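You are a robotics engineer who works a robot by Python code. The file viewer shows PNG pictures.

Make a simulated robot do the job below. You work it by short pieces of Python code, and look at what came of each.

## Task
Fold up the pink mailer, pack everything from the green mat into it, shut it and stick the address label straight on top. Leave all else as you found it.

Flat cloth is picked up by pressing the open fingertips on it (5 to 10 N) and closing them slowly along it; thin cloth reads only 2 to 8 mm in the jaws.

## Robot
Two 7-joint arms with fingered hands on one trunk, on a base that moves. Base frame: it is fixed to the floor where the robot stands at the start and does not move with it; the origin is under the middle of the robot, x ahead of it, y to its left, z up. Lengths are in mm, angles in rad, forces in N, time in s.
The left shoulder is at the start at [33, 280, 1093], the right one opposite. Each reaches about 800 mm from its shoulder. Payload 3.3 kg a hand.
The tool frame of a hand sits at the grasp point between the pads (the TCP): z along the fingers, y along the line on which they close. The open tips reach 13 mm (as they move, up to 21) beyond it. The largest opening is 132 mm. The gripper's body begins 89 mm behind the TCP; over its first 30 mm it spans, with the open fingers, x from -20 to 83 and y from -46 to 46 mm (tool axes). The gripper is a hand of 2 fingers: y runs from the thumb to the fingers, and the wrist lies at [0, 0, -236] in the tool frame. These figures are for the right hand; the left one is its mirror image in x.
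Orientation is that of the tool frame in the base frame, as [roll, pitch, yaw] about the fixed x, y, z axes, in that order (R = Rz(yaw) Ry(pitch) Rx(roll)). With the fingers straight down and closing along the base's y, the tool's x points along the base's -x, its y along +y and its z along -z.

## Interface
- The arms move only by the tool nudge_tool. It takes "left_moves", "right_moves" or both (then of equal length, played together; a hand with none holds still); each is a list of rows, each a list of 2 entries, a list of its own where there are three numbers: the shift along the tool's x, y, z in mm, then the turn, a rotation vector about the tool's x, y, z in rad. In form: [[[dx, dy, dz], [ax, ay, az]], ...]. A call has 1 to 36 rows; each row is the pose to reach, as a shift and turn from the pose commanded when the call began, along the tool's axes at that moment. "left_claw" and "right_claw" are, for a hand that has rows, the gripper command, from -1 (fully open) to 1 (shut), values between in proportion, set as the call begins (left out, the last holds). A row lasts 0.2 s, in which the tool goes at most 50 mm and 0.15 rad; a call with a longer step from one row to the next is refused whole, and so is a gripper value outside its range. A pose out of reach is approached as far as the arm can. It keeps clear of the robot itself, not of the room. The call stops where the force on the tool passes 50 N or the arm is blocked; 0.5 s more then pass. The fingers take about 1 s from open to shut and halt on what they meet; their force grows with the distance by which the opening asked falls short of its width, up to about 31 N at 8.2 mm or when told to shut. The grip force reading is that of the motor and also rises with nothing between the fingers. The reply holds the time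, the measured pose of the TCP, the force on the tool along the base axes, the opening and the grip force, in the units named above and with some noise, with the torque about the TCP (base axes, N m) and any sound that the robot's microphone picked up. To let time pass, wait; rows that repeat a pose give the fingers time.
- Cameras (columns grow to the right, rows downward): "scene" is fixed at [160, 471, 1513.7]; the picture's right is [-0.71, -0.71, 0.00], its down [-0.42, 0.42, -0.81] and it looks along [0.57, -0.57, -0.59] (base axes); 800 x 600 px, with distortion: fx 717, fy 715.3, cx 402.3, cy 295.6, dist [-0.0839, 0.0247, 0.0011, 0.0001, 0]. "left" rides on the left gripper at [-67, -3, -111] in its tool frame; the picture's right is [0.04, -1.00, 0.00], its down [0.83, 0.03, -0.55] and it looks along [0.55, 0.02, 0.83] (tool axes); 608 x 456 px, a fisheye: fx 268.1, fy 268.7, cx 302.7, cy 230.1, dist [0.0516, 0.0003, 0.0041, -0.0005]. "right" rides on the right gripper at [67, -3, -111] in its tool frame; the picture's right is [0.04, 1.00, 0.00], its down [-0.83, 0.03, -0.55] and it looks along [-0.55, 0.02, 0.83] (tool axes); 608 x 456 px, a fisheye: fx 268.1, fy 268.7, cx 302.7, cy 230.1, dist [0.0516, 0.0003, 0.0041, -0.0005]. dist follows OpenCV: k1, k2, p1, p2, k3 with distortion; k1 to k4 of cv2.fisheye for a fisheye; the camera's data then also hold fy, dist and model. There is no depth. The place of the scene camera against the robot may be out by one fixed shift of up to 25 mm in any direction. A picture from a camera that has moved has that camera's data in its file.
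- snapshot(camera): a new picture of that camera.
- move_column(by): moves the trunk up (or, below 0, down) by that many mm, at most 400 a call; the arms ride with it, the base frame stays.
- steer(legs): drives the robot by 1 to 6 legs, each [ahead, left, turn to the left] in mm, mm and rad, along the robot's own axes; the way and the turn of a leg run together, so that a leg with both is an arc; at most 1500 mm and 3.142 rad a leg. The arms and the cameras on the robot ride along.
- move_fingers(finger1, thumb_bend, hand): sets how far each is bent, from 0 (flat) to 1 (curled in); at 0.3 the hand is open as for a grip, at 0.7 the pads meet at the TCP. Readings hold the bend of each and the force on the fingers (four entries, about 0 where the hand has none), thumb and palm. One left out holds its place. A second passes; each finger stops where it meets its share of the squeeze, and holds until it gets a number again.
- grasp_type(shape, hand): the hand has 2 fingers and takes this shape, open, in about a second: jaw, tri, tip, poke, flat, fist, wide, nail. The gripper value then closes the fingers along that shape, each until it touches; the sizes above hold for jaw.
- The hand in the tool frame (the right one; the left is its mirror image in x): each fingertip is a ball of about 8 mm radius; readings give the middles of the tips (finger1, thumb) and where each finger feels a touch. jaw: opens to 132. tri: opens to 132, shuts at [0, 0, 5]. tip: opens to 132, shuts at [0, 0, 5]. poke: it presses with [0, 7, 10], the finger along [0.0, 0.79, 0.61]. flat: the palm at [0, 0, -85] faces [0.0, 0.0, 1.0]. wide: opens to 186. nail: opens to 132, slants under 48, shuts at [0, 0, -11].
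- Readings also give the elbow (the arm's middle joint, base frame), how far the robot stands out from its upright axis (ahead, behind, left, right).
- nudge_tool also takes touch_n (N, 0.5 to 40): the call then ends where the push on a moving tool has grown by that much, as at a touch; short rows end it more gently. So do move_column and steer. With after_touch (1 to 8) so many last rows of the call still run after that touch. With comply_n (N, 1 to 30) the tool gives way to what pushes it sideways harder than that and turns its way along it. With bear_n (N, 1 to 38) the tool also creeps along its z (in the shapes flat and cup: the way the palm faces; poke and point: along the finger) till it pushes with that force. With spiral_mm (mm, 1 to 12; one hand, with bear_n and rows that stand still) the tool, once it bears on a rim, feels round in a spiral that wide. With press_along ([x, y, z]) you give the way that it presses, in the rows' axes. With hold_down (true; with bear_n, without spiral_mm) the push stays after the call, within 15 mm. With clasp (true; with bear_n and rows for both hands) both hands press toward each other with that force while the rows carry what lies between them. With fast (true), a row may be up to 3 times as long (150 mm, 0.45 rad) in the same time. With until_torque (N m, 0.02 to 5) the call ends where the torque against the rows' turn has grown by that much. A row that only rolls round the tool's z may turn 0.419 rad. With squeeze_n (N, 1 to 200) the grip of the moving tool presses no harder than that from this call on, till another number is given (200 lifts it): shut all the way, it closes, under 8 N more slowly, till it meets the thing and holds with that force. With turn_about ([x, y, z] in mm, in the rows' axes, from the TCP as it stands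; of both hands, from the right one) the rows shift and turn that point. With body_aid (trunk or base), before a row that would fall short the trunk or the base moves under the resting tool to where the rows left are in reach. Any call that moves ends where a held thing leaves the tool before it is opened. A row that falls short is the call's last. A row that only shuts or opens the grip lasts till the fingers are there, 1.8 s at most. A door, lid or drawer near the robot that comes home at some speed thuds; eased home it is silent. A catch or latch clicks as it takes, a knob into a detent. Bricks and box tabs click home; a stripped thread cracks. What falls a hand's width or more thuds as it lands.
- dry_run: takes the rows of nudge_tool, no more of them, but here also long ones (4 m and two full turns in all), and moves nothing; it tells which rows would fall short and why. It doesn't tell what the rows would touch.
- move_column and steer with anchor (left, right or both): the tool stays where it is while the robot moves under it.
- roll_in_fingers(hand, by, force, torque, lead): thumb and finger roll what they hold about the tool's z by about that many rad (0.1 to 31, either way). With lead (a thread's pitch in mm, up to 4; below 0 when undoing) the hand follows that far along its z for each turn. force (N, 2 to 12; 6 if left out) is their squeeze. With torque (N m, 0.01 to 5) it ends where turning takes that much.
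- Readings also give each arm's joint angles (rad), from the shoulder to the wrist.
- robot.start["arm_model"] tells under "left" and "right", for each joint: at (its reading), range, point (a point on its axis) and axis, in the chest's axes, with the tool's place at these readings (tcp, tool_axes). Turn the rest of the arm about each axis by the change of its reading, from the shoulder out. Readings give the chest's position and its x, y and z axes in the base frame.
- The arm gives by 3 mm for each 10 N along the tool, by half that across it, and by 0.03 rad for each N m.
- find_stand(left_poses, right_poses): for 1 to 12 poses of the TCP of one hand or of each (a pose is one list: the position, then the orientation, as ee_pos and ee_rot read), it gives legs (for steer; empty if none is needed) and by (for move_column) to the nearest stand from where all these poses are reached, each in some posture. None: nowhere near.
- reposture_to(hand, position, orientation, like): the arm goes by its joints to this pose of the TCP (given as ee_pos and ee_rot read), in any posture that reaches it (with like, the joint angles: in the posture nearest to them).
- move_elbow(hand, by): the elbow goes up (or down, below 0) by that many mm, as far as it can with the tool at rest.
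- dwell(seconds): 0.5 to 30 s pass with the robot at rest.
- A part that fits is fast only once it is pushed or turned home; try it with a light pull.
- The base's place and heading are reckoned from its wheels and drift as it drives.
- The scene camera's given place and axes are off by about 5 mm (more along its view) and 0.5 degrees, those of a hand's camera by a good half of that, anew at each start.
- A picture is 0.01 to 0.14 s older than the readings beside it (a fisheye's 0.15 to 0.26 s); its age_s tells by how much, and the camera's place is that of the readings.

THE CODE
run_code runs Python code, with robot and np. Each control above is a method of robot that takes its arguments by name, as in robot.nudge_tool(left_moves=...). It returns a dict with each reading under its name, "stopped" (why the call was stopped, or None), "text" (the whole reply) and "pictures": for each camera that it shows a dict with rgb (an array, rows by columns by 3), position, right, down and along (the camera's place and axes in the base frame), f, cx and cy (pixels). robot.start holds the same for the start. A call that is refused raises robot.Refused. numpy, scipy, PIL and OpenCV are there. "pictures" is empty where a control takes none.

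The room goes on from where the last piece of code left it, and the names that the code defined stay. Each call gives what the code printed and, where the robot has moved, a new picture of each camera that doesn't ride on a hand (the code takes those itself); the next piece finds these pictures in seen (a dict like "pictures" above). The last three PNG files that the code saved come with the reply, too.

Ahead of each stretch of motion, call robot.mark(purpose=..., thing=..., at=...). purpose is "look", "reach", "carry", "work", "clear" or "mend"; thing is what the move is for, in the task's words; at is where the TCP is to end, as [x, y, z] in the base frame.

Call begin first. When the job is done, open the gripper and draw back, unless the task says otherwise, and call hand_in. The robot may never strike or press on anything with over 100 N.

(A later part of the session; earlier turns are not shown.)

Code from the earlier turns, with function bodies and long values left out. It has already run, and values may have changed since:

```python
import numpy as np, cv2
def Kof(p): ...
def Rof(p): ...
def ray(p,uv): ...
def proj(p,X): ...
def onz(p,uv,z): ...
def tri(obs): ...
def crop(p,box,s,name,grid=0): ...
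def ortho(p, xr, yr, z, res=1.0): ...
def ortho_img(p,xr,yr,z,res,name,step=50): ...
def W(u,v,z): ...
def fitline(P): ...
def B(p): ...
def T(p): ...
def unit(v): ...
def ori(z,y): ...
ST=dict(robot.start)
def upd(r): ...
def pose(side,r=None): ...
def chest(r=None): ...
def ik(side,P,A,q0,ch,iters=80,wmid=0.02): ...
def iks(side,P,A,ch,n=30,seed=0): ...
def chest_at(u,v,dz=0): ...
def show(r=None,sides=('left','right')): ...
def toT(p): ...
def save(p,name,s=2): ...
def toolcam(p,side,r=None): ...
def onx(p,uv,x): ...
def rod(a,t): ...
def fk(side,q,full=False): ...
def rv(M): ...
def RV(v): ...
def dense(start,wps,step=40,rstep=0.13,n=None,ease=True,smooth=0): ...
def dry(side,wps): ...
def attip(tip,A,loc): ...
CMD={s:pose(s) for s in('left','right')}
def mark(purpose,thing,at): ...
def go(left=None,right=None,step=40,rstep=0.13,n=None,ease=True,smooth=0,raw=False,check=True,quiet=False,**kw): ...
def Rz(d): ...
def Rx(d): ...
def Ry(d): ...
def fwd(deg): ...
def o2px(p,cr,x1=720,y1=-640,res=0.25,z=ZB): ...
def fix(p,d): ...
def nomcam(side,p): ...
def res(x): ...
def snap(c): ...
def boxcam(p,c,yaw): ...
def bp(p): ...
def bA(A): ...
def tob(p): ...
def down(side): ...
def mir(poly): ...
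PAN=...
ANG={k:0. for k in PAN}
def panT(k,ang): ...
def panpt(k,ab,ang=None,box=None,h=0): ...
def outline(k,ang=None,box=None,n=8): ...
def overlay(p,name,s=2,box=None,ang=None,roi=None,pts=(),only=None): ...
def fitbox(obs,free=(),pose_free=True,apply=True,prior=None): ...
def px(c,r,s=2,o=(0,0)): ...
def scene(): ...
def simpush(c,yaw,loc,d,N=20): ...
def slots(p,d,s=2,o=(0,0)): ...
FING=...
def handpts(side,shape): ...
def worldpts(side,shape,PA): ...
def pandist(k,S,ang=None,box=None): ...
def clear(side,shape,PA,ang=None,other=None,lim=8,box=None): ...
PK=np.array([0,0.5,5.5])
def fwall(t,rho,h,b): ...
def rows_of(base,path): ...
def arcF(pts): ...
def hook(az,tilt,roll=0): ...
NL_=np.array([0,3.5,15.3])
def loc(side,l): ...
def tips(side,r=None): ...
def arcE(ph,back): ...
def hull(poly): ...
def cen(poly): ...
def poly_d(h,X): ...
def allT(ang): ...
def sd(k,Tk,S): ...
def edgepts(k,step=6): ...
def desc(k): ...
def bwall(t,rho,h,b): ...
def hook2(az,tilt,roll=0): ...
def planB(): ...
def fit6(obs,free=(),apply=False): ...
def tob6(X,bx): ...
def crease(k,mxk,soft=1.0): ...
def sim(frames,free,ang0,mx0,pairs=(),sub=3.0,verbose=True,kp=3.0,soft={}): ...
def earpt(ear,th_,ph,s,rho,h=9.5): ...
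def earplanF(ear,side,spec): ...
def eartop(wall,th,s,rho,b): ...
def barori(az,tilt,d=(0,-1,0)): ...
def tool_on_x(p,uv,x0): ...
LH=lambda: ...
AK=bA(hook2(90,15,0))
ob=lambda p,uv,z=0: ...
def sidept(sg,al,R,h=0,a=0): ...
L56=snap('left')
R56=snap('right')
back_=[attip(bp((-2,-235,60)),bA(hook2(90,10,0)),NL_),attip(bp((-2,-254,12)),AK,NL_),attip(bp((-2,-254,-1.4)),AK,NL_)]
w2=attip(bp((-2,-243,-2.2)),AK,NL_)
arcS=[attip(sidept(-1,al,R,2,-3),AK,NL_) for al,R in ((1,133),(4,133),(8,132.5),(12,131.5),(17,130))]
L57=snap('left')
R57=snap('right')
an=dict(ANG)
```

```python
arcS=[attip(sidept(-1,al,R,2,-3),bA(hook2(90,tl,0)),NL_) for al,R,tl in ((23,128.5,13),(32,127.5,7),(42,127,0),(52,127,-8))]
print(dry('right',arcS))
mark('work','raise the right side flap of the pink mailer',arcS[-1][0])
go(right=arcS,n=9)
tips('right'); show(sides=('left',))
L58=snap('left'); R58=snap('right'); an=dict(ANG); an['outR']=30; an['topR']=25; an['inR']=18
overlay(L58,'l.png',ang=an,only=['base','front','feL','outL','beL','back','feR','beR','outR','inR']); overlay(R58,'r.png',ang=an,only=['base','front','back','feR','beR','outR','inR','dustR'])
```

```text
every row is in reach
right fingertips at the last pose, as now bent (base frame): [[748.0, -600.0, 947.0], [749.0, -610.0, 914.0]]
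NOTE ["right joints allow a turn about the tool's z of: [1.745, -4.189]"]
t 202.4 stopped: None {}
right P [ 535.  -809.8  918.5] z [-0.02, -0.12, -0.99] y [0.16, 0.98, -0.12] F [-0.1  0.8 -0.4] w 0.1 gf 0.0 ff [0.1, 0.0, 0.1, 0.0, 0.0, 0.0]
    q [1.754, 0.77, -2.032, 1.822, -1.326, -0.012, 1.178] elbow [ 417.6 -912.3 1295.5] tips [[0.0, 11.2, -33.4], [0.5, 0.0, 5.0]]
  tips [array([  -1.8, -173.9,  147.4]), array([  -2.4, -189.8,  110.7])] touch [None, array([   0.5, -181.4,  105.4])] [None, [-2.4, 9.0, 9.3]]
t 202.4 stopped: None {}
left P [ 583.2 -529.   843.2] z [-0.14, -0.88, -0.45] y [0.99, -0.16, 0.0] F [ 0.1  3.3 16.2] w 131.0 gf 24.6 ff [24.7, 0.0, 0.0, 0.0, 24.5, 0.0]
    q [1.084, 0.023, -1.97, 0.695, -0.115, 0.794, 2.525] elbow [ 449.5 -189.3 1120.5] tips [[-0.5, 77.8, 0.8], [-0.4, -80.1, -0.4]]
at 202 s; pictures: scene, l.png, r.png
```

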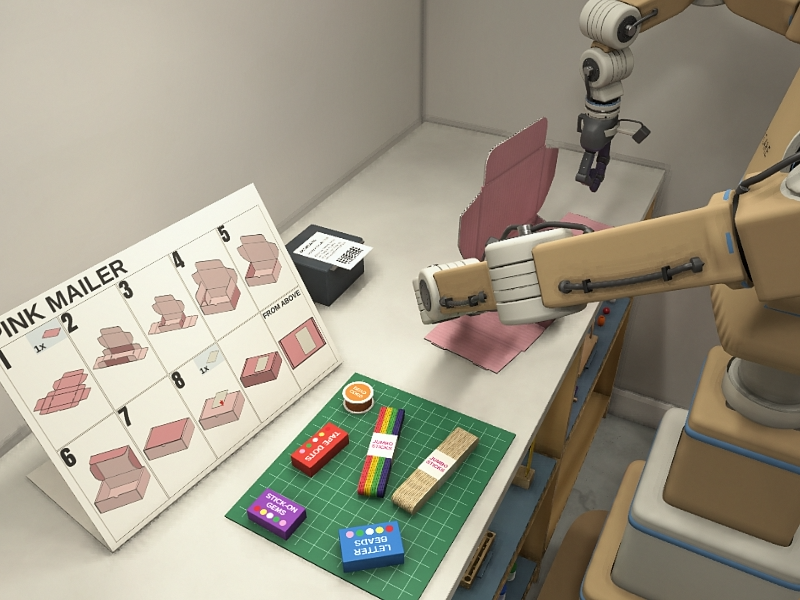

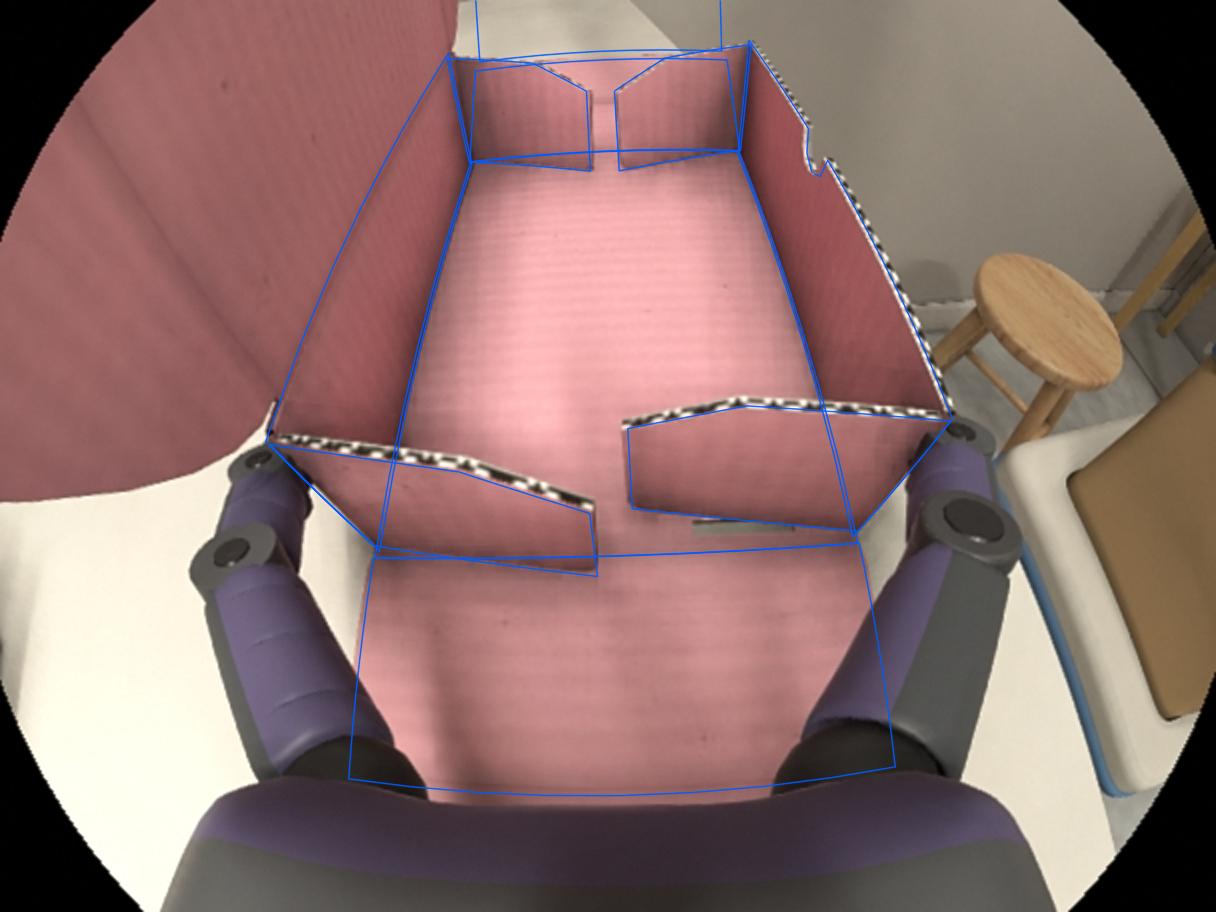

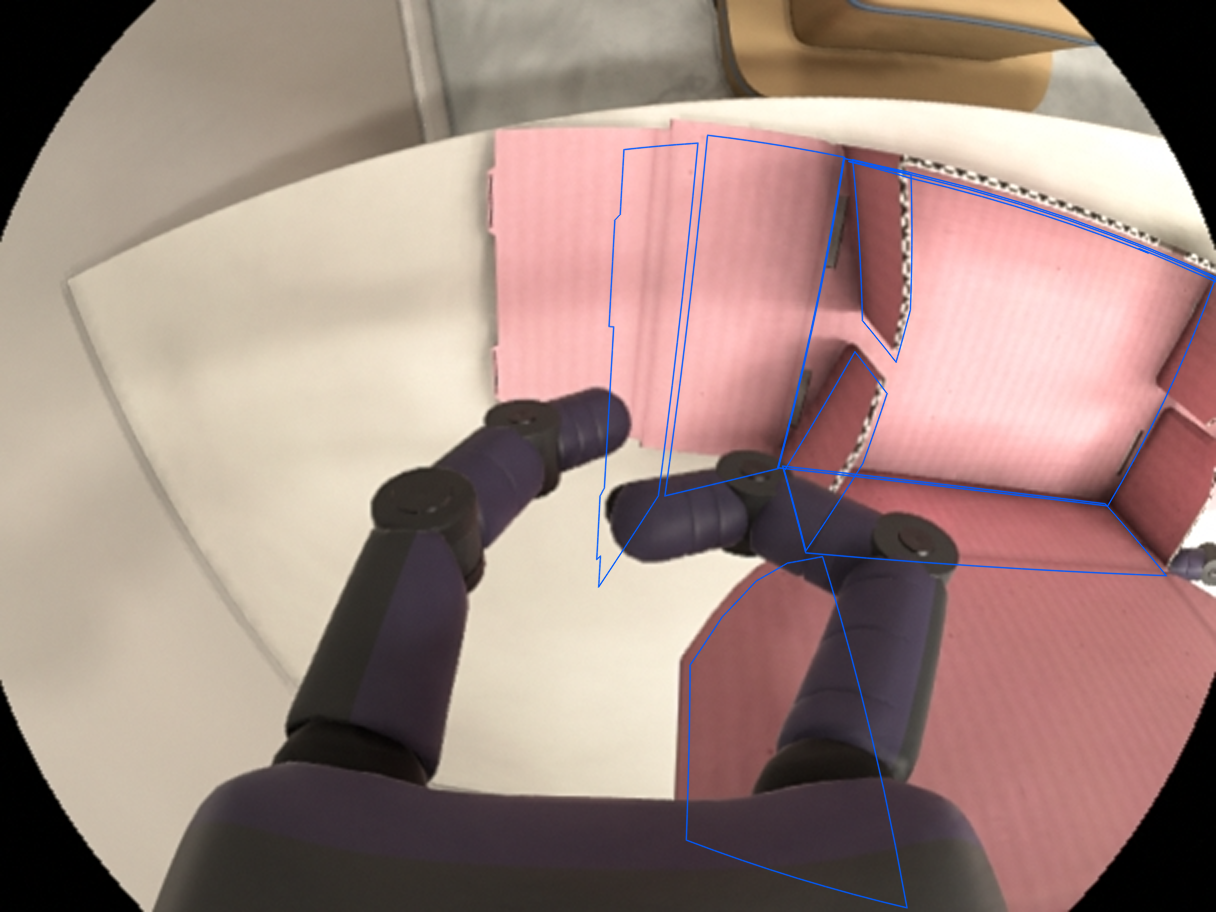

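```python
crop(L58,(250,15,360,55),9,'c.png'); crop(R58,(230,50,350,210),6,'r.png')
for z in (0,5,10,15):
    print(z,[ob(R58,px(*uv),z) for uv in ((497,130),(496,290),(674,120))], ob(L58,px(603,59),z), ob(L56,px(603,68),z))
```

```text
0 [array([ -72.9, -249.7,    0. ]), array([  -3.6, -251.3,    0. ]), array([ -79.2, -179.3,    0. ])] [  -1.4 -263.9    0. ] [  -0.8 -244.5    0. ]
5 [array([ -72.8, -248.1,    5. ]), array([  -5.1, -249.7,    5. ]), array([ -79. , -179.3,    5. ])] [  -1.5 -249.3    5. ] [  -0.8 -230.6    5. ]
10 [array([ -72.7, -246.5,   10. ]), array([  -6.6, -248.1,   10. ]), array([ -78.8, -179.3,   10. ])] [  -1.5 -234.7   10. ] [  -0.9 -216.7   10. ]
15 [array([ -72.7, -244.9,   15. ]), array([  -8.1, -246.4,   15. ]), array([ -78.6, -179.2,   15. ])] [  -1.5 -220.1   15. ] [  -0.9 -202.7   15. ]
at 202 s; pictures: c.png, r.png
```

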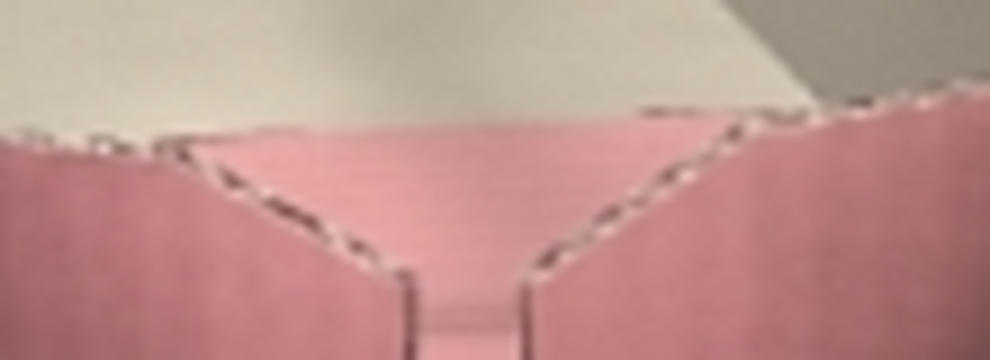

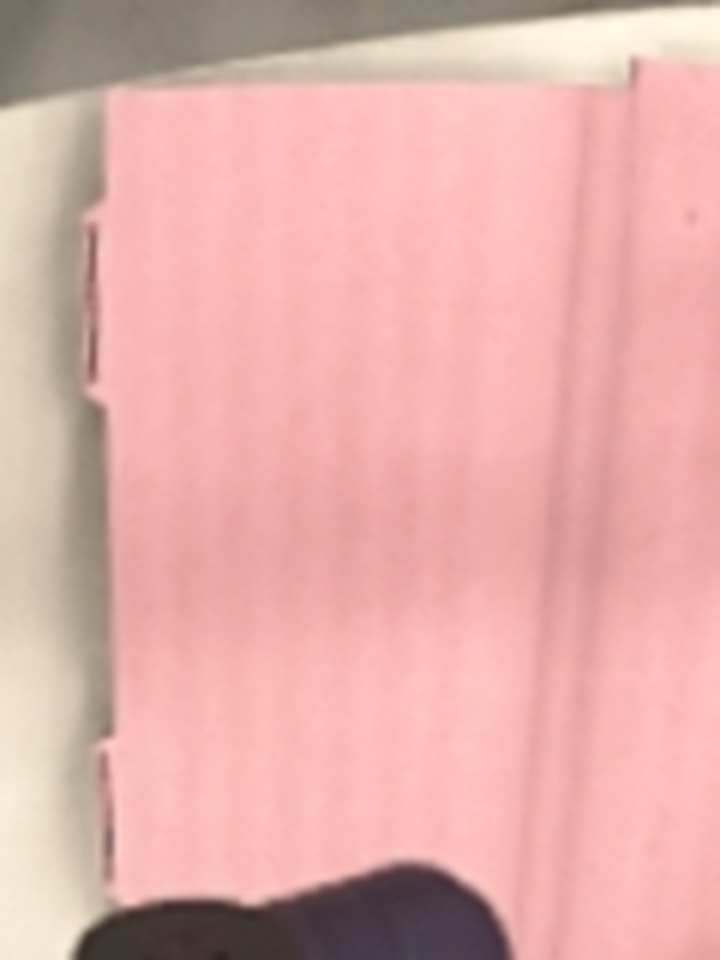

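```python
A30=bA(hook2(90,30,0))
def edgeR(beta,short=0,sg=-1,top=179.):
    t=np.radians(beta)
    return np.array([sg*(top+6*np.cos(t/2)+(62.5-short)*np.cos(t)),-1+6*np.sin(t/2)+(62.5-short)*np.sin(t)])
def thR(beta,short):
    e=edgeR(beta,short); return bp((-3,e[0]-7.3,e[1]))
app=[attip(bp((-3,-240,70)),bA(hook2(90,10,0)),PK),attip(bp((-3,-266,22)),bA(hook2(90,26,0)),PK),attip(bp((-3,-261,6.3)),A30,PK)]
mark('mend','edge of the right side flap of the pink mailer',app[-1][0])
go(right=app,n=9,smooth=1,quiet=True)
print(tob(pose('right')[0]+pose('right')[1]@PK)); tips('right')
L59=snap('left'); R59=snap('right')
crop(L59,(250,10,360,55),9,'c.png'); crop(R59,(260,150,400,280),7,'r.png')
print([tob(thR(b_,4)) for b_ in (6,15,30,45,60)])
```

```text
NOTE ["right joints allow a turn about the tool's z of: [2.967, -3.665]"]
[  -2.8 -256.     6.5]
  tips [array([  -2.7, -266.6,   45.5]), array([  -3.3, -256.7,    6.7])] touch [None, array([  -0.5, -246.8,    7.6])] [None, [-2.4, 9.0, 9.3]]
[array([  -3. , -250.5,    5.4]), array([  -3. , -248.8,   14.9]), array([  -3. , -242.8,   29.8]), array([  -3. , -233.2,   42.7]), array([  -3. , -220.7,   52.7])]
at 205 s; pictures: scene, c.png, r.png
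```

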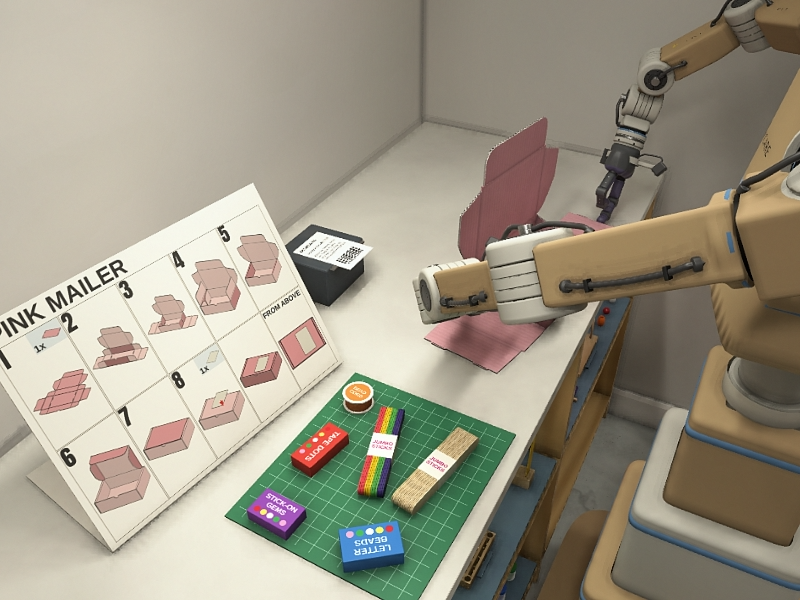

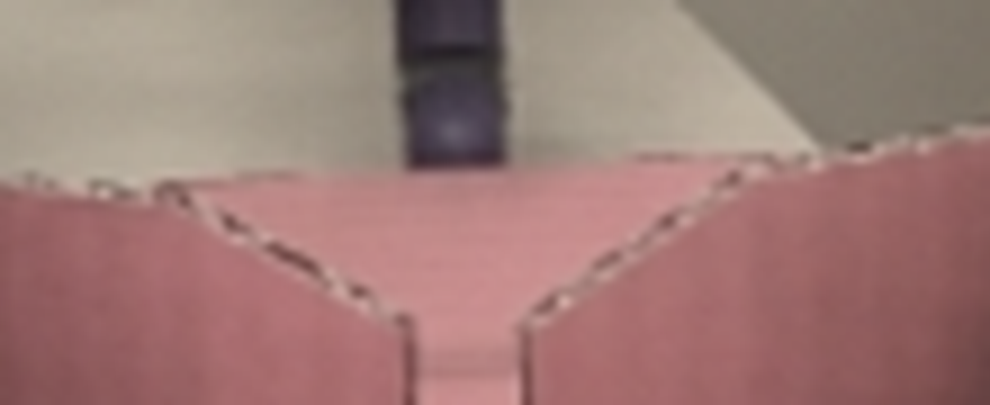

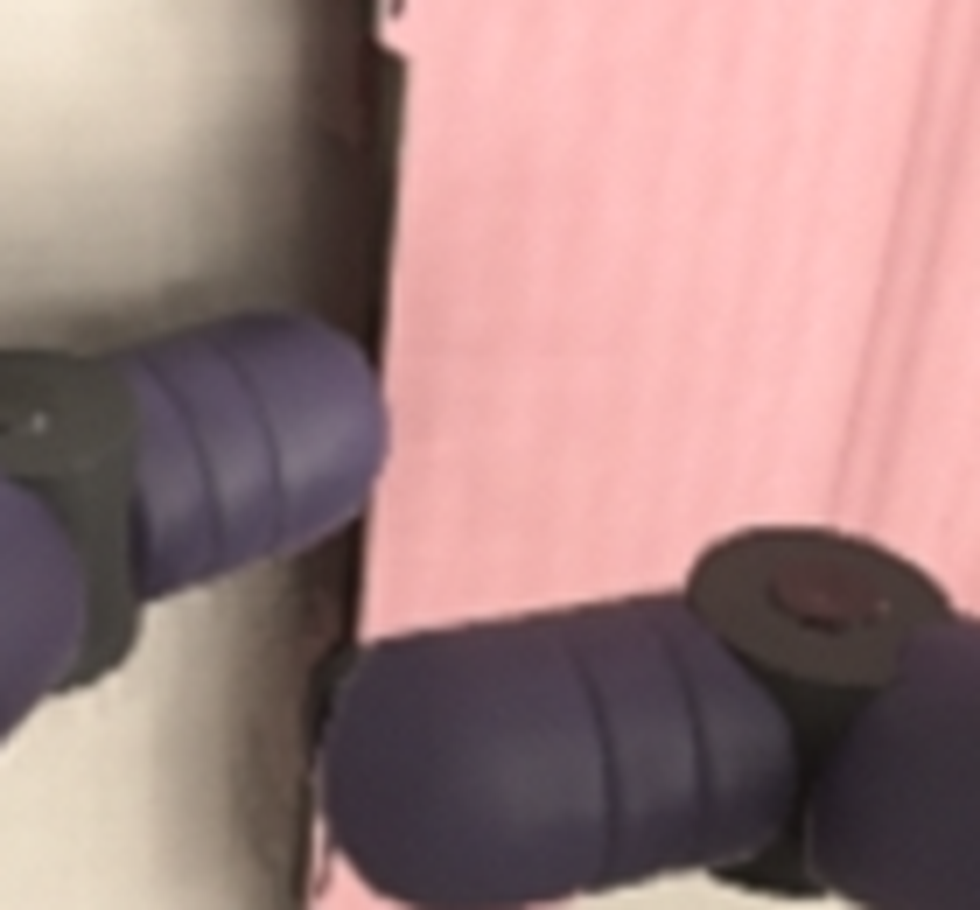

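```python
pf=[attip(bp((-3,-254,5.6)),A30,PK),attip(bp((-3,-251,6.5)),A30,PK)]+[attip(thR(b_,sh),bA(hook2(90,tl,0)),PK) for b_,sh,tl in ((14,4,30),(25,4,32),(38,4.5,35),(50,5,38),(60,7,40),(68,10,40))]
mark('work','fold the inner wall of the right side flap',pf[-1][0])
go(right=pf,n=14)
tips('right'); show(sides=('left',))
L60=snap('left'); R60=snap('right'); an=dict(ANG); an['outR']=0; an['topR']=40; an['inR']=30
overlay(L60,'l.png',ang=an,only=['base','front','feL','outL','beL','back','feR','beR','outR','inR']); overlay(R60,'r.png',ang=an,only=['base','front','back','feR','beR','outR','inR','dustR'])
```

```text
NOTE ["right joints allow a turn about the tool's z of: [2.793, -3.665]"]
t 208.3 stopped: None {}
right P [ 531.3 -831.7  857.1] z [0.1, 0.64, -0.76] y [0.12, 0.75, 0.65] F [-0.1 -1.6 -0.2] w 0.1 gf 0.1 ff [0.0, 0.1, 0.0, 0.0, 2.0, 0.1]
    q [1.377, 1.168, -2.028, 1.368, -0.602, 0.689, 0.508] elbow [ 320.3 -988.4 1224. ] tips [[0.0, 11.2, -33.4], [0.7, -0.8, 4.5]]
  tips [array([  -1.7, -224.7,   86.9]), array([  -2.7, -209.1,   50.4])] touch [None, array([  -1.6, -203.7,   54.4])] [None, [-0.4, 5.9, 4.9]]
t 208.3 stopped: None {}
left P [ 583.2 -528.4  842.6] z [-0.14, -0.88, -0.45] y [0.99, -0.16, 0.0] F [ 1.8  3.6 16.7] w 131.0 gf 23.9 ff [24.8, 0.0, 0.0, 0.0, 24.5, 0.0]
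    q [1.089, 0.031, -1.969, 0.709, -0.117, 0.791, 2.527] elbow [ 450.2 -184.4 1118.2] tips [[-0.5, 77.8, 0.8], [-0.4, -80.1, -0.4]]
at 208 s; pictures: scene, l.png, r.png
```

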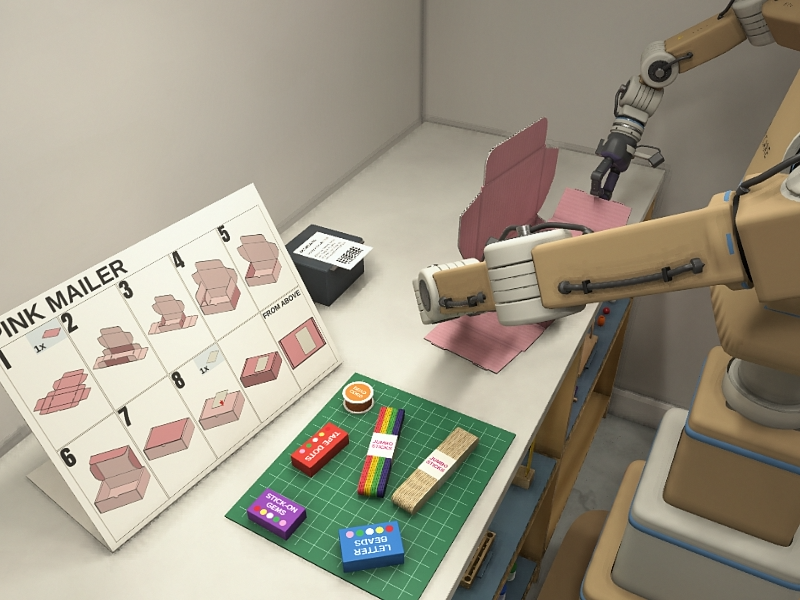

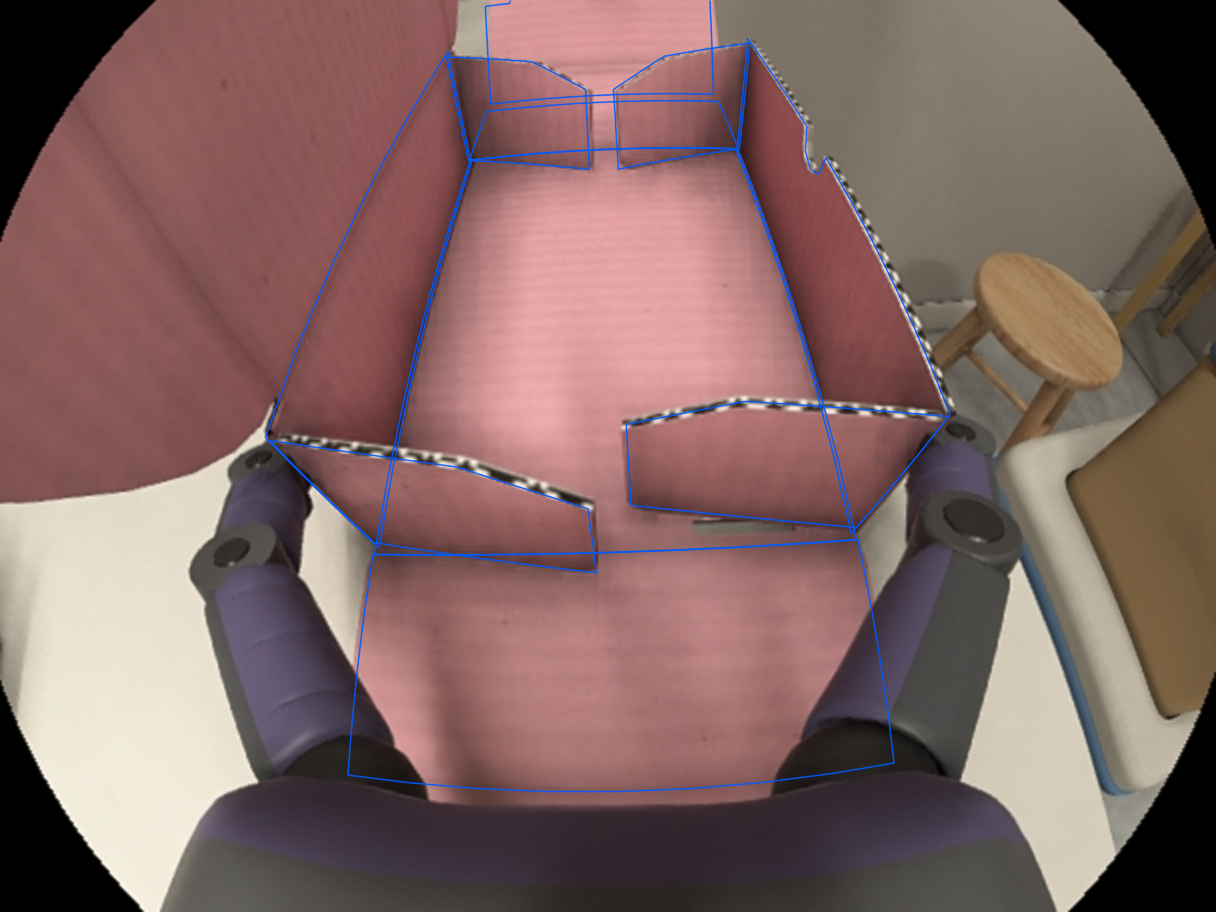

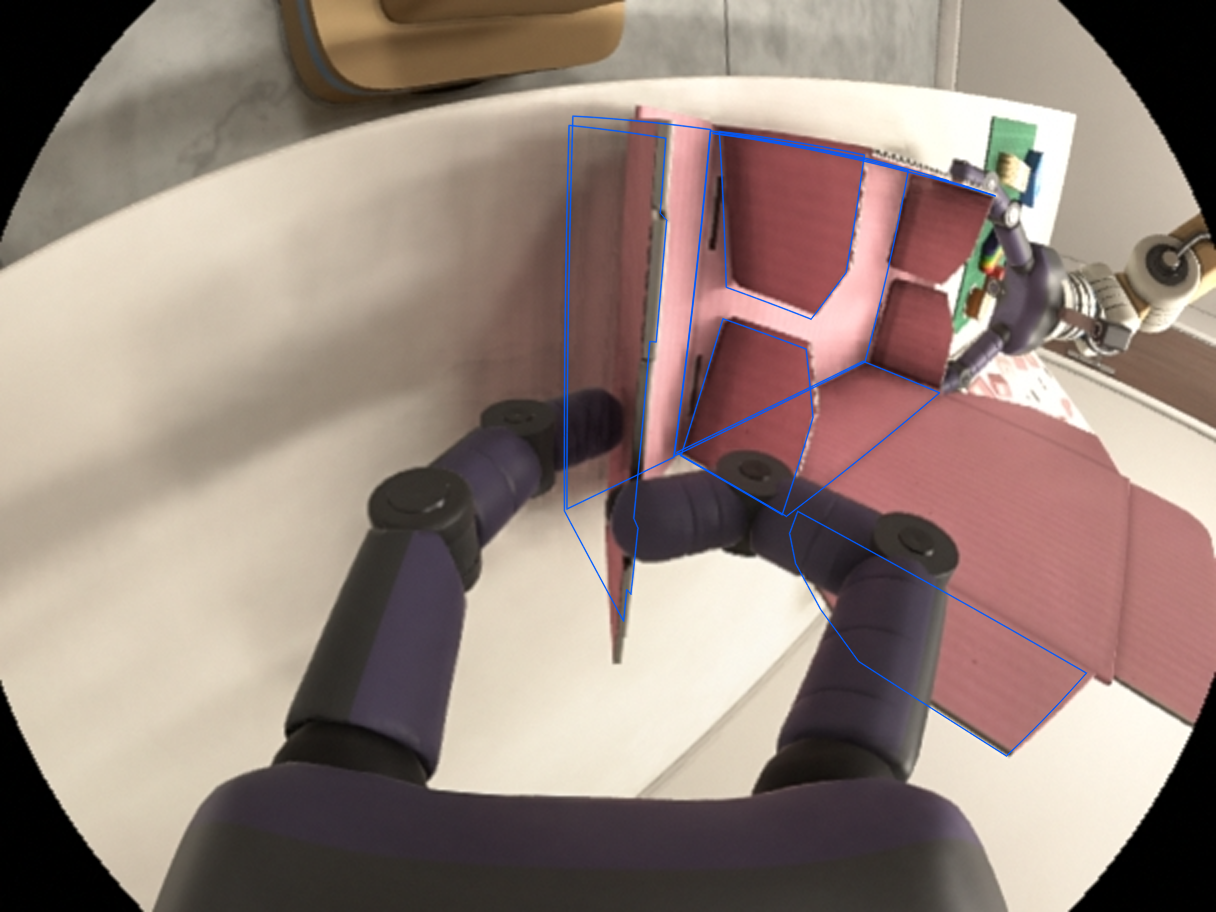

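```python
for sg,n_ in ((1,'L'),(-1,'R')):
    PAN['out'+n_]=('base',((0,sg*111.5),(sg,0)),[(-75,sg*111.5),(-75,sg*178),(75,sg*178),(75,sg*111.5)])
    PAN['top'+n_]=('out'+n_,((0,sg*178),(sg,0)),[(-71,sg*178),(-71,sg*184),(71,sg*184),(71,sg*178)])
    PAN['in'+n_]=('top'+n_,((0,sg*184),(sg,0)),[(a,sg*b) for a,b in [(-71,184),(-68,247),(-54,247),(-52,249.5),(-27,249.5),(-25,247),(25,247),(27,249.5),(52,249.5),(54,247),(68,247),(71,184)]])
ANG.update(outR=20,topR=18,inR=15)
obs=[(R60,'outR',(-77.5,-178),px(640,106)),(R60,'inR',(-70.5,-247),px(669,122)),(R60,'inR',(65.5,-247),px(620,662)),(L60,'topR',(0,-178),px(603,67))]
fitbox(obs,free=('outR','topR'),pose_free=False)
overlay(R60,'r.png',only=['base','front','back','feR','beR','outR','inR'],s=4,roi=(260,30,420,340))
```

```text
fit [ 567.1 -623.4  802.8] -9.23 {'outR': np.float64(21.3), 'topR': np.float64(15.3)} res [-1.  -1.2  0.1 -0.4 -0.2  3.  -1.6  0.9]
at 208 s; pictures: r.png
```

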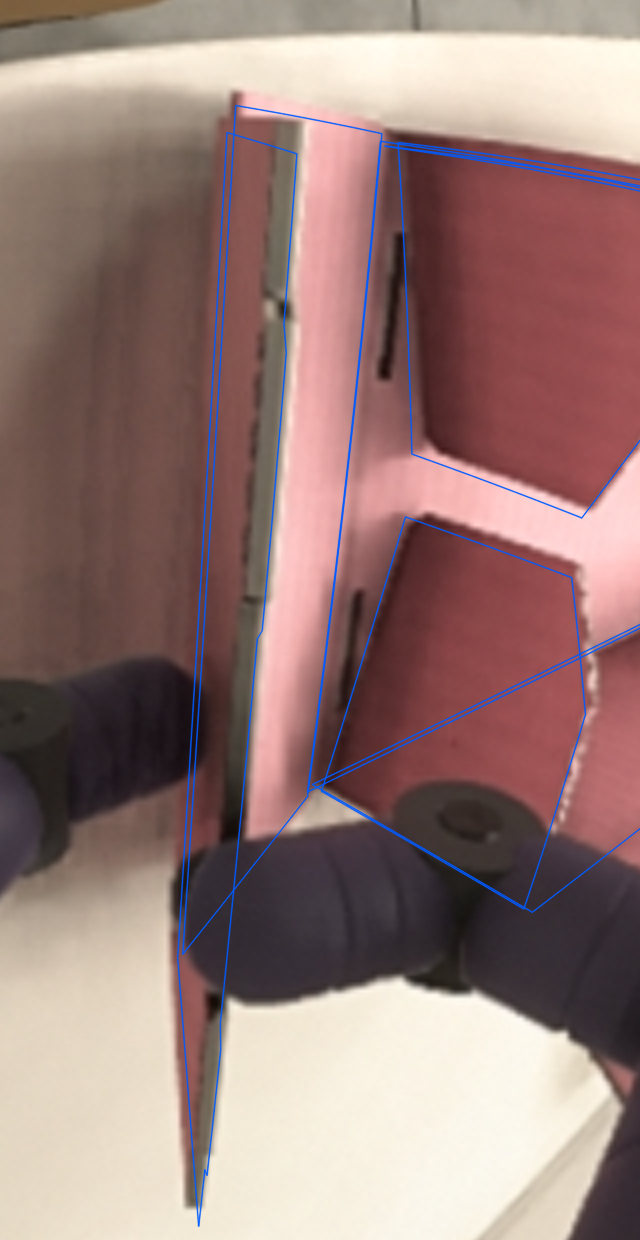

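```python
A40=bA(hook2(90,40,0))
upS=[attip(sidept(-1,al,R,0,-3),A40,PK) for al,R in ((34,111),(46,112),(60,113),(74,113),(85,113))]
dnS=[attip(sidept(-1,al,R,0,-3),A40,PK) for al,R in ((72,113),(56,113),(40,114))]+[attip(bp((-3,-240,66)),bA(hook2(90,28,0)),PK),(bp((-3,-297,72)),bA(hook2(90,15,0)))]
print(dry('right',upS+dnS))
mark('work','raise the right side wall of the pink mailer',upS[-1][0])
go(right=upS,n=8)
tips('right'); show(sides=('left',))
R61=snap('right'); an=dict(ANG); an.update(outR=80,topR=13,inR=12)
overlay(R61,'r.png',ang=an,only=['base','front','back','feR','beR','outR','inR','dustR'])
```

```text
every row is in reach
right fingertips at the last pose, as now bent (base frame): [[763.0, -720.0, 910.0], [763.0, -722.0, 871.0]]
NOTE ["right joints allow a turn about the tool's z of: [2.269, -3.84]"]
t 210.8 stopped: None {}
right P [ 543.8 -744.6  920.9] z [0.1, 0.64, -0.76] y [0.12, 0.75, 0.65] F [ 0.  -1.6  0.8] w 0.1 gf 0.1 ff [0.0, 0.0, 0.0, 0.0, 1.5, 0.0]
    q [1.487, 1.18, -1.888, 1.719, -0.705, 0.45, 0.766] elbow [ 323.  -988.  1244.5] tips [[0.0, 11.2, -33.4], [-0.2, 1.3, 3.5]]
  tips [array([  -3.3, -136.7,  150.7]), array([  -3.4, -120.2,  116.3])] touch [None, array([   2.1, -111.7,  109.1])] [None, [-5.7, 3.0, 14.4]]
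t 210.8 stopped: None {}
left P [ 583.2 -528.5  842.6] z [-0.14, -0.88, -0.45] y [0.99, -0.16, 0.0] F [ 1.1  4.4 15.9] w 131.0 gf 23.9 ff [24.8, 0.1, 0.0, 0.1, 24.6, 0.0]
    q [1.089, 0.03, -1.969, 0.709, -0.117, 0.791, 2.527] elbow [ 450.2 -184.4 1118.2] tips [[-0.5, 77.8, 0.8], [-0.4, -80.1, -0.4]]
at 211 s; pictures: scene, r.png
```

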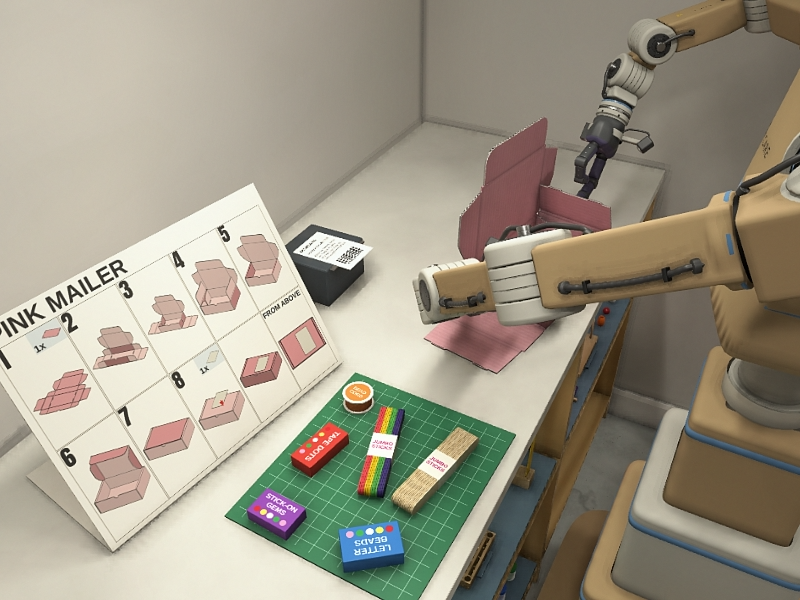

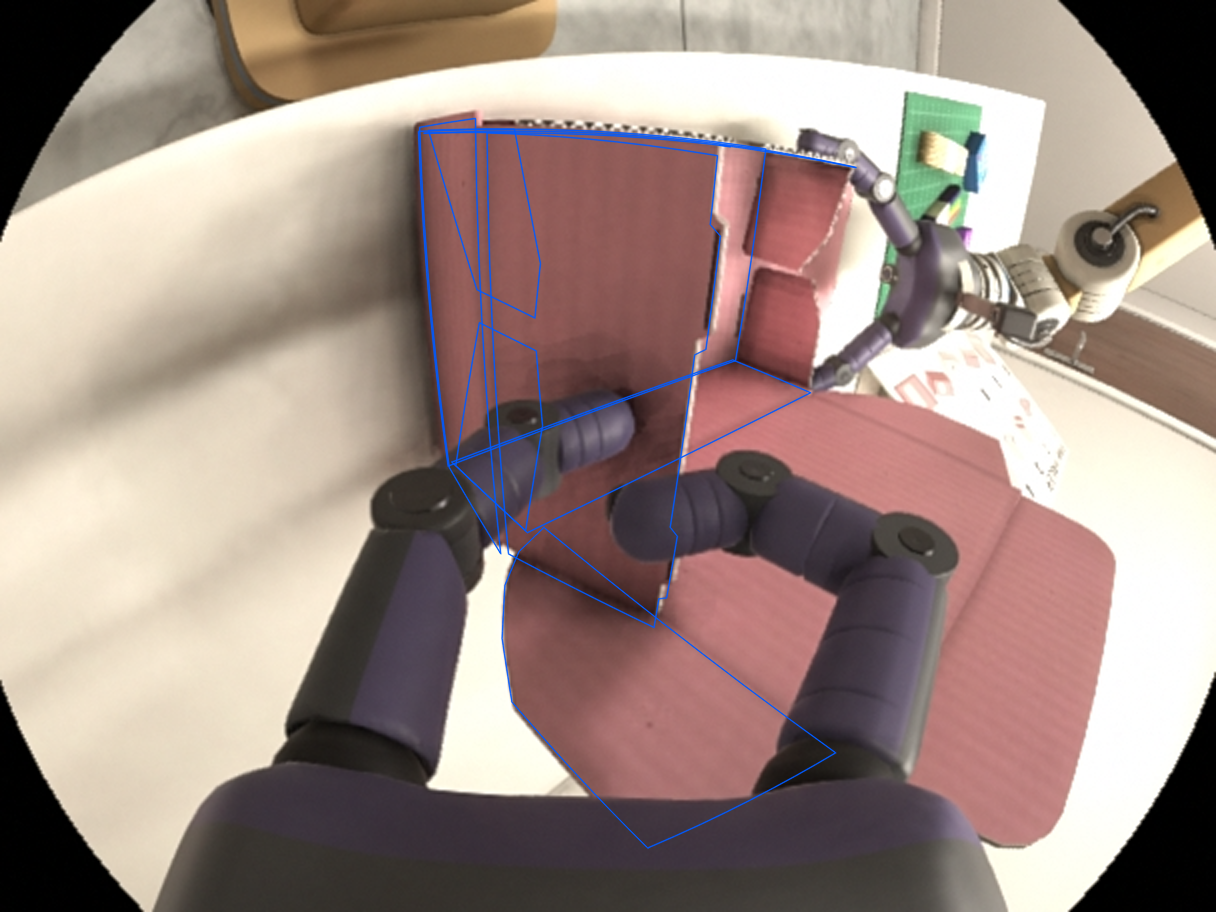

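```python
mark('reach','right side wall of the pink mailer, for a two-finger grip',dnS[-1][0])
go(right=dnS,n=10,smooth=1,quiet=True)
r=robot.grasp_type(shape='jaw',hand='right'); upd(r); show(); tips('right')
R62=snap('right'); L62=snap('left'); ANG.update(outR=38,topR=5,inR=5)
overlay(R62,'r.png',only=['base','front','back','feR','beR','outR','inR','dustR'])
```

```text
NOTE ["right joints allow a turn about the tool's z of: [2.618, -3.491]"]
t 214.2 stopped: None {}
left P [ 583.1 -528.7  842.5] z [-0.14, -0.88, -0.45] y [0.99, -0.16, 0.0] F [ 0.5  5.5 16.1] w 131.0 gf 23.8 ff [24.8, 0.0, 0.0, 0.1, 24.6, 0.1]
    q [1.084, 0.023, -1.97, 0.693, -0.115, 0.798, 2.525] elbow [ 446.7 -187.2 1116.6] tips [[-0.5, 77.8, 0.8], [-0.4, -80.1, -0.4]]
right P [ 516.7 -911.9  875. ] z [0.04, 0.27, -0.96] y [0.15, 0.95, 0.27] F [ 0.2 -0.5  0.6] w 130.0 gf 0.1 ff [0.0, 0.0, 0.1, 0.0, 0.0, 0.1]
    q [1.623, 1.213, -2.056, 1.497, -1.007, 0.295, 0.459] elbow [ 312.5 -992.4 1259. ] tips [[0.2, 72.0, 5.8], [0.3, -73.1, 5.4]]
  tips [array([  -4. , -222. ,   86.4]), array([  -3.6, -361.7,   47. ])] touch [None, array([   2.1, -286. ,   59.2])] [None, [-5.7, 3.0, 14.4]]
at 214 s; pictures: scene, r.png
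```

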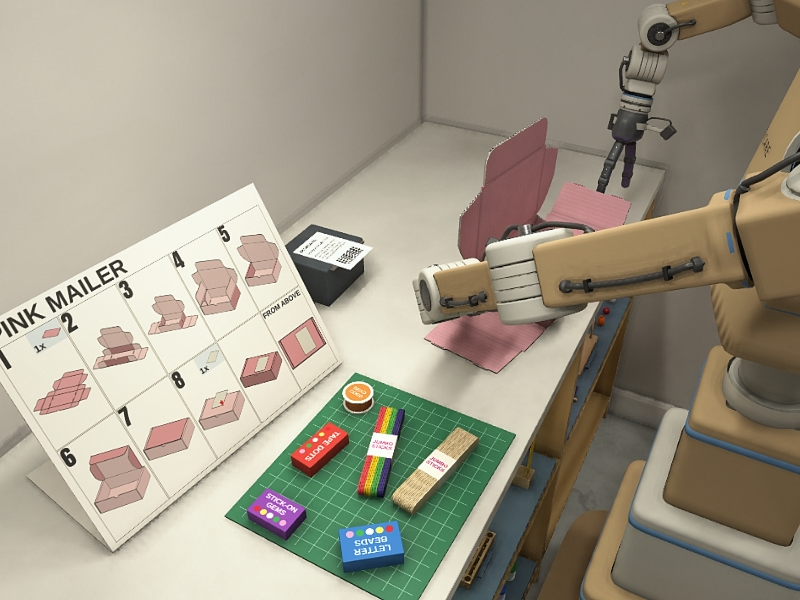

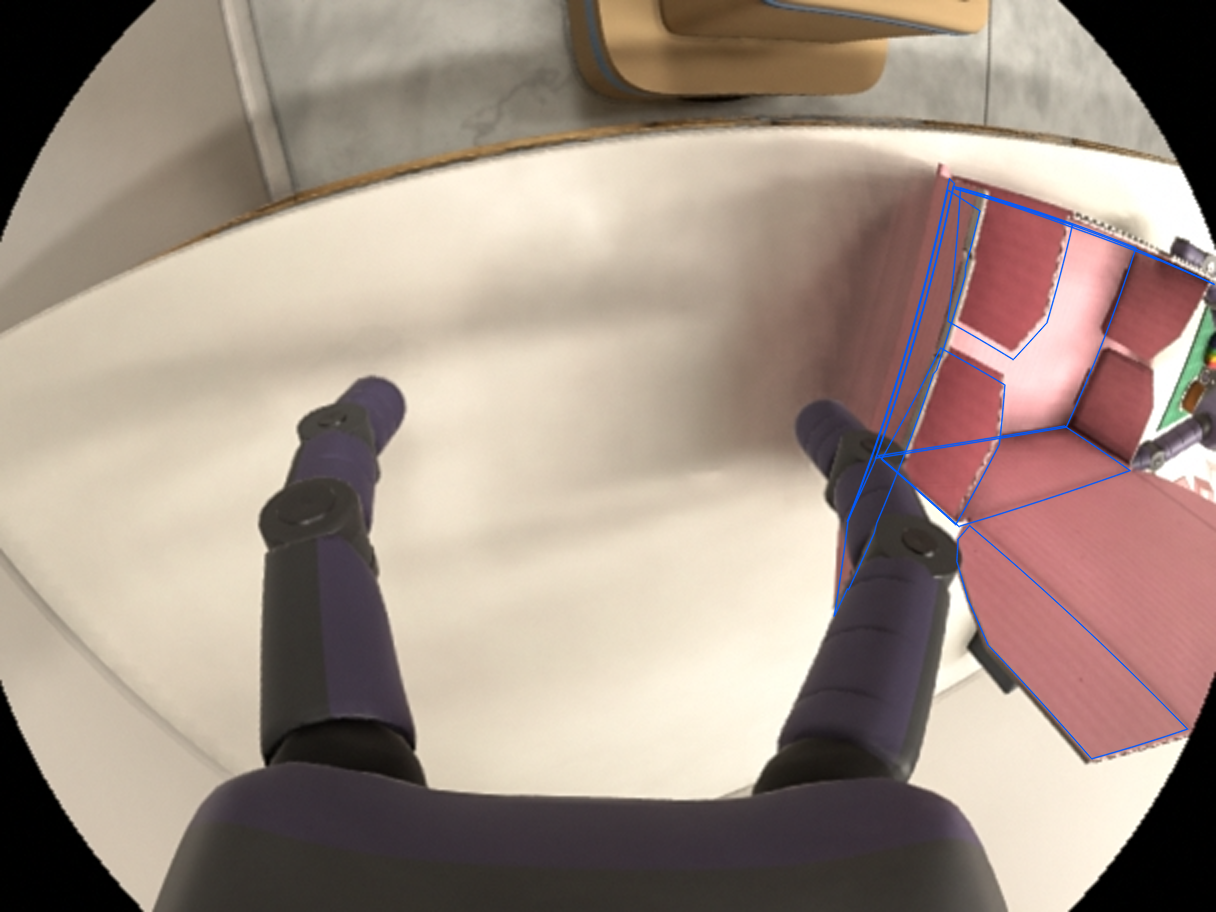

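```python
FING['o42']={'th':[(-30,-92),(-34.5,-41.5),(-32.5,-11),(-29.5,12)],'f1':[(30,-92),(34.5,-41.5),(32.5,-11),(29.5,12)]}
F1=np.array([0,29.5,12.])
def f1pose(b,z,tl,a=-2,sg=-1): return attip(bp((a,b,z)),bA(hook2(-90*sg,tl,0)),F1)
def foldpt(psi,r,h=10,sg=-1):
    t=np.radians(psi); t1=t/2
    b=-111.5+6*np.sin(t1)+r*np.sin(t)-h*np.cos(t); z=66.5+6*np.cos(t1)+r*np.cos(t)+h*np.sin(t)
    return (-sg*b,z)
st1=[f1pose(-222,76,25)]+[f1pose(-111.5-R*np.cos(np.radians(al)),R*np.sin(np.radians(al)),25) for al,R in ((40,121),(52,118),(66,116),(80,115),(90,115))]+[f1pose(*foldpt(26,43),25)]
st2=[f1pose(*foldpt(ps,r),tl) for ps,r,tl in ((45,41,24),(65,39,22),(85,37,20),(105,37,15),(125,42,8),(142,50,2))]
an=dict(ANG); an['back']=an['front']=89; an['beR']=an['feR']=92
for w,(o_,ps) in zip(st1+st2,((38,10),(40,20),(48,25),(61,25),(75,25),(85,25),(90,26),(90,45),(90,65),(90,85),(90,105),(90,125),(90,142))):
    an.update(outR=o_,topR=ps/2,inR=ps/2)
    print(o_,ps,tob(w[0]+w[1]@F1),tob(w[0]+w[1]@(F1*[1,-1,1])),clear('right','o42',w,an,other=LH(),lim=10))
print(dry('right',st1+st2))
```

```text
38 10 [  -2. -222.   76.] [  -2.  -275.5   51.1] {'f1-inR': 6.5}
40 20 [  -2.  -204.2   77.8] [  -2.  -257.7   52.8] {'f1-inR': 3.0}
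48 25 [  -2.  -184.1   93. ] [  -2.  -237.6   68.1] {'f1-inR': 3.1}
61 25 [  -2.  -158.7  106. ] [  -2.  -212.2   81. ] {'f1-inR': 1.8}
75 25 [  -2.  -131.5  113.3] [  -2.  -184.9   88.3] {'f1-inR': 1.7}
85 25 [  -2.  -111.5  115. ] [  -2.  -165.    90.1] {'f1-inR': 1.8}
90 26 [  -2.  -100.3  115.4] [  -2.  -153.8   90.4] {'f1-inR': 2.0}
90 45 [ -2.  -87.3 108.1] [  -2.  -141.2   84.1] {'f1-inR': 2.2}
90 65 [ -2.  -77.2  97.1] [  -2.  -131.9   75. ] {'f1-inR': 2.3}
90 85 [ -2.  -71.5  84.1] [  -2.  -126.9   63.9] {'th-outR': 7.0, 'th-topR': 7.5, 'f1-inR': 2.4}
90 105 [ -2.  -68.4  70.2] [  -2.  -125.4   55. ] {'th-outR': 5.5, 'th-topR': 8.9, 'f1-inR': 2.4}
90 125 [ -2.  -66.   53.4] [  -2.  -124.5   45.2] {'th-feR': 9.8, 'th-outR': 4.6, 'th-topR': 9.1, 'f1-inR': 2.3}
90 142 [ -2.  -67.2  35.2] [  -2.  -126.1   33.2] {'th-outR': 6.2, 'th-topR': 9.3, 'f1-inR': 2.1}
every row is in reach
right fingertips at the last pose, as now bent (base frame): [[729.0, -453.0, 843.0], [749.0, -597.0, 840.0]]
at 214 s; pictures: scene
```

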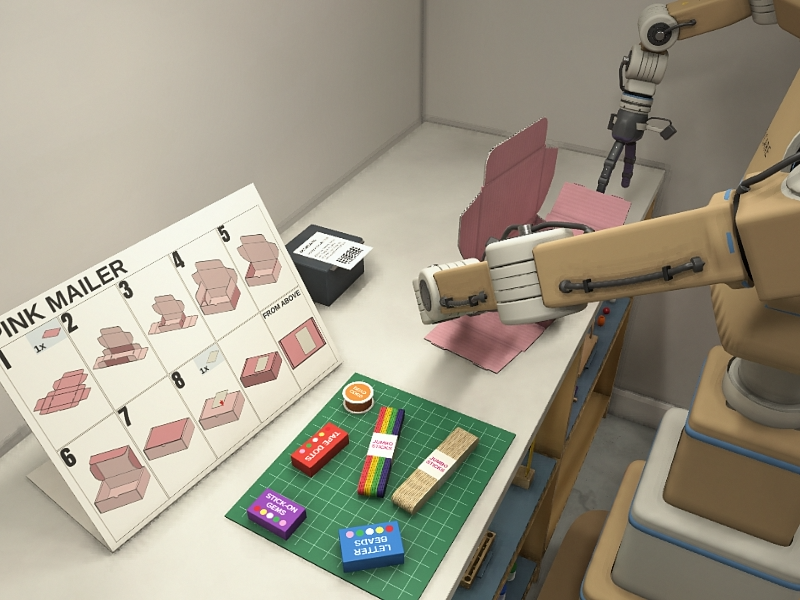

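```python
mark('reach','right side wall of the pink mailer',st1[0][0])
go(right=st1[:1],n=4,right_claw=1-2*42/132,quiet=True)
tips('right'); print(ST['right_fingertips'] if 'right_fingertips' in ST else [k for k in ST if k.startswith('right')])
mark('work','raise the right side wall of the pink mailer',st1[-1][0])
go(right=st1[1:],n=9)
tips('right'); show(sides=('left',))
R63=snap('right'); L63=snap('left'); an=dict(ANG); an.update(outR=90,topR=13,inR=13)
overlay(R63,'r.png',ang=an,only=['base','front','back','feR','beR','outR','inR','dustR']); overlay(L63,'l.png',ang=an,only=['base','front','feL','outL','beL','back','feR','beR','outR','inR'])
```

```text
NOTE ["right joints allow a turn about the tool's z of: [2.618, -3.665]"]
  tips [array([  -1.3, -220.4,   82.3]), array([  -2.4, -286.7,   52.5])] touch [None, array([   4. , -241.6,   62.7])] [None, [-5.7, 3.0, 14.4]]
[[-0.6, 30.6, 6.0], [0.9, -42.0, 4.1]]
NOTE ["right joints allow a turn about the tool's z of: [2.094, -4.014]"]
t 218.0 stopped: None {}
right P [ 545.4 -749.3  915.6] z [0.07, 0.43, -0.9] y [0.14, 0.89, 0.43] F [-0.5 -2.3  0.7] w 41.4 gf 0.1 ff [1.9, 0.0, 0.1, 0.1, 0.0, 0.1]
    q [1.614, 1.075, -1.92, 1.805, -0.909, 0.23, 0.894] elbow [ 348.7 -972.5 1262. ] tips [[0.2, 27.4, 5.5], [0.2, -29.7, 3.0]]
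  tips [array([  -1.6, -100.7,  119.7]), array([  -1.3, -153.2,   97.2])] touch [array([ -1.5, -95.1, 116.8]), None] [[0.0, 31.2, 10.6], None]
t 218.0 stopped: None {}
left P [ 583.1 -528.8  842.4] z [-0.14, -0.88, -0.45] y [0.99, -0.16, 0.0] F [ 0.5  3.5 16.4] w 131.0 gf 24.2 ff [25.0, 0.0, 0.0, 0.0, 24.6, 0.1]
    q [1.089, 0.03, -1.969, 0.707, -0.117, 0.789, 2.527] elbow [ 449.8 -188.1 1118. ] tips [[-0.5, 77.8, 0.8], [-0.4, -80.1, -0.4]]
at 218 s; pictures: scene, r.png, l.png
```

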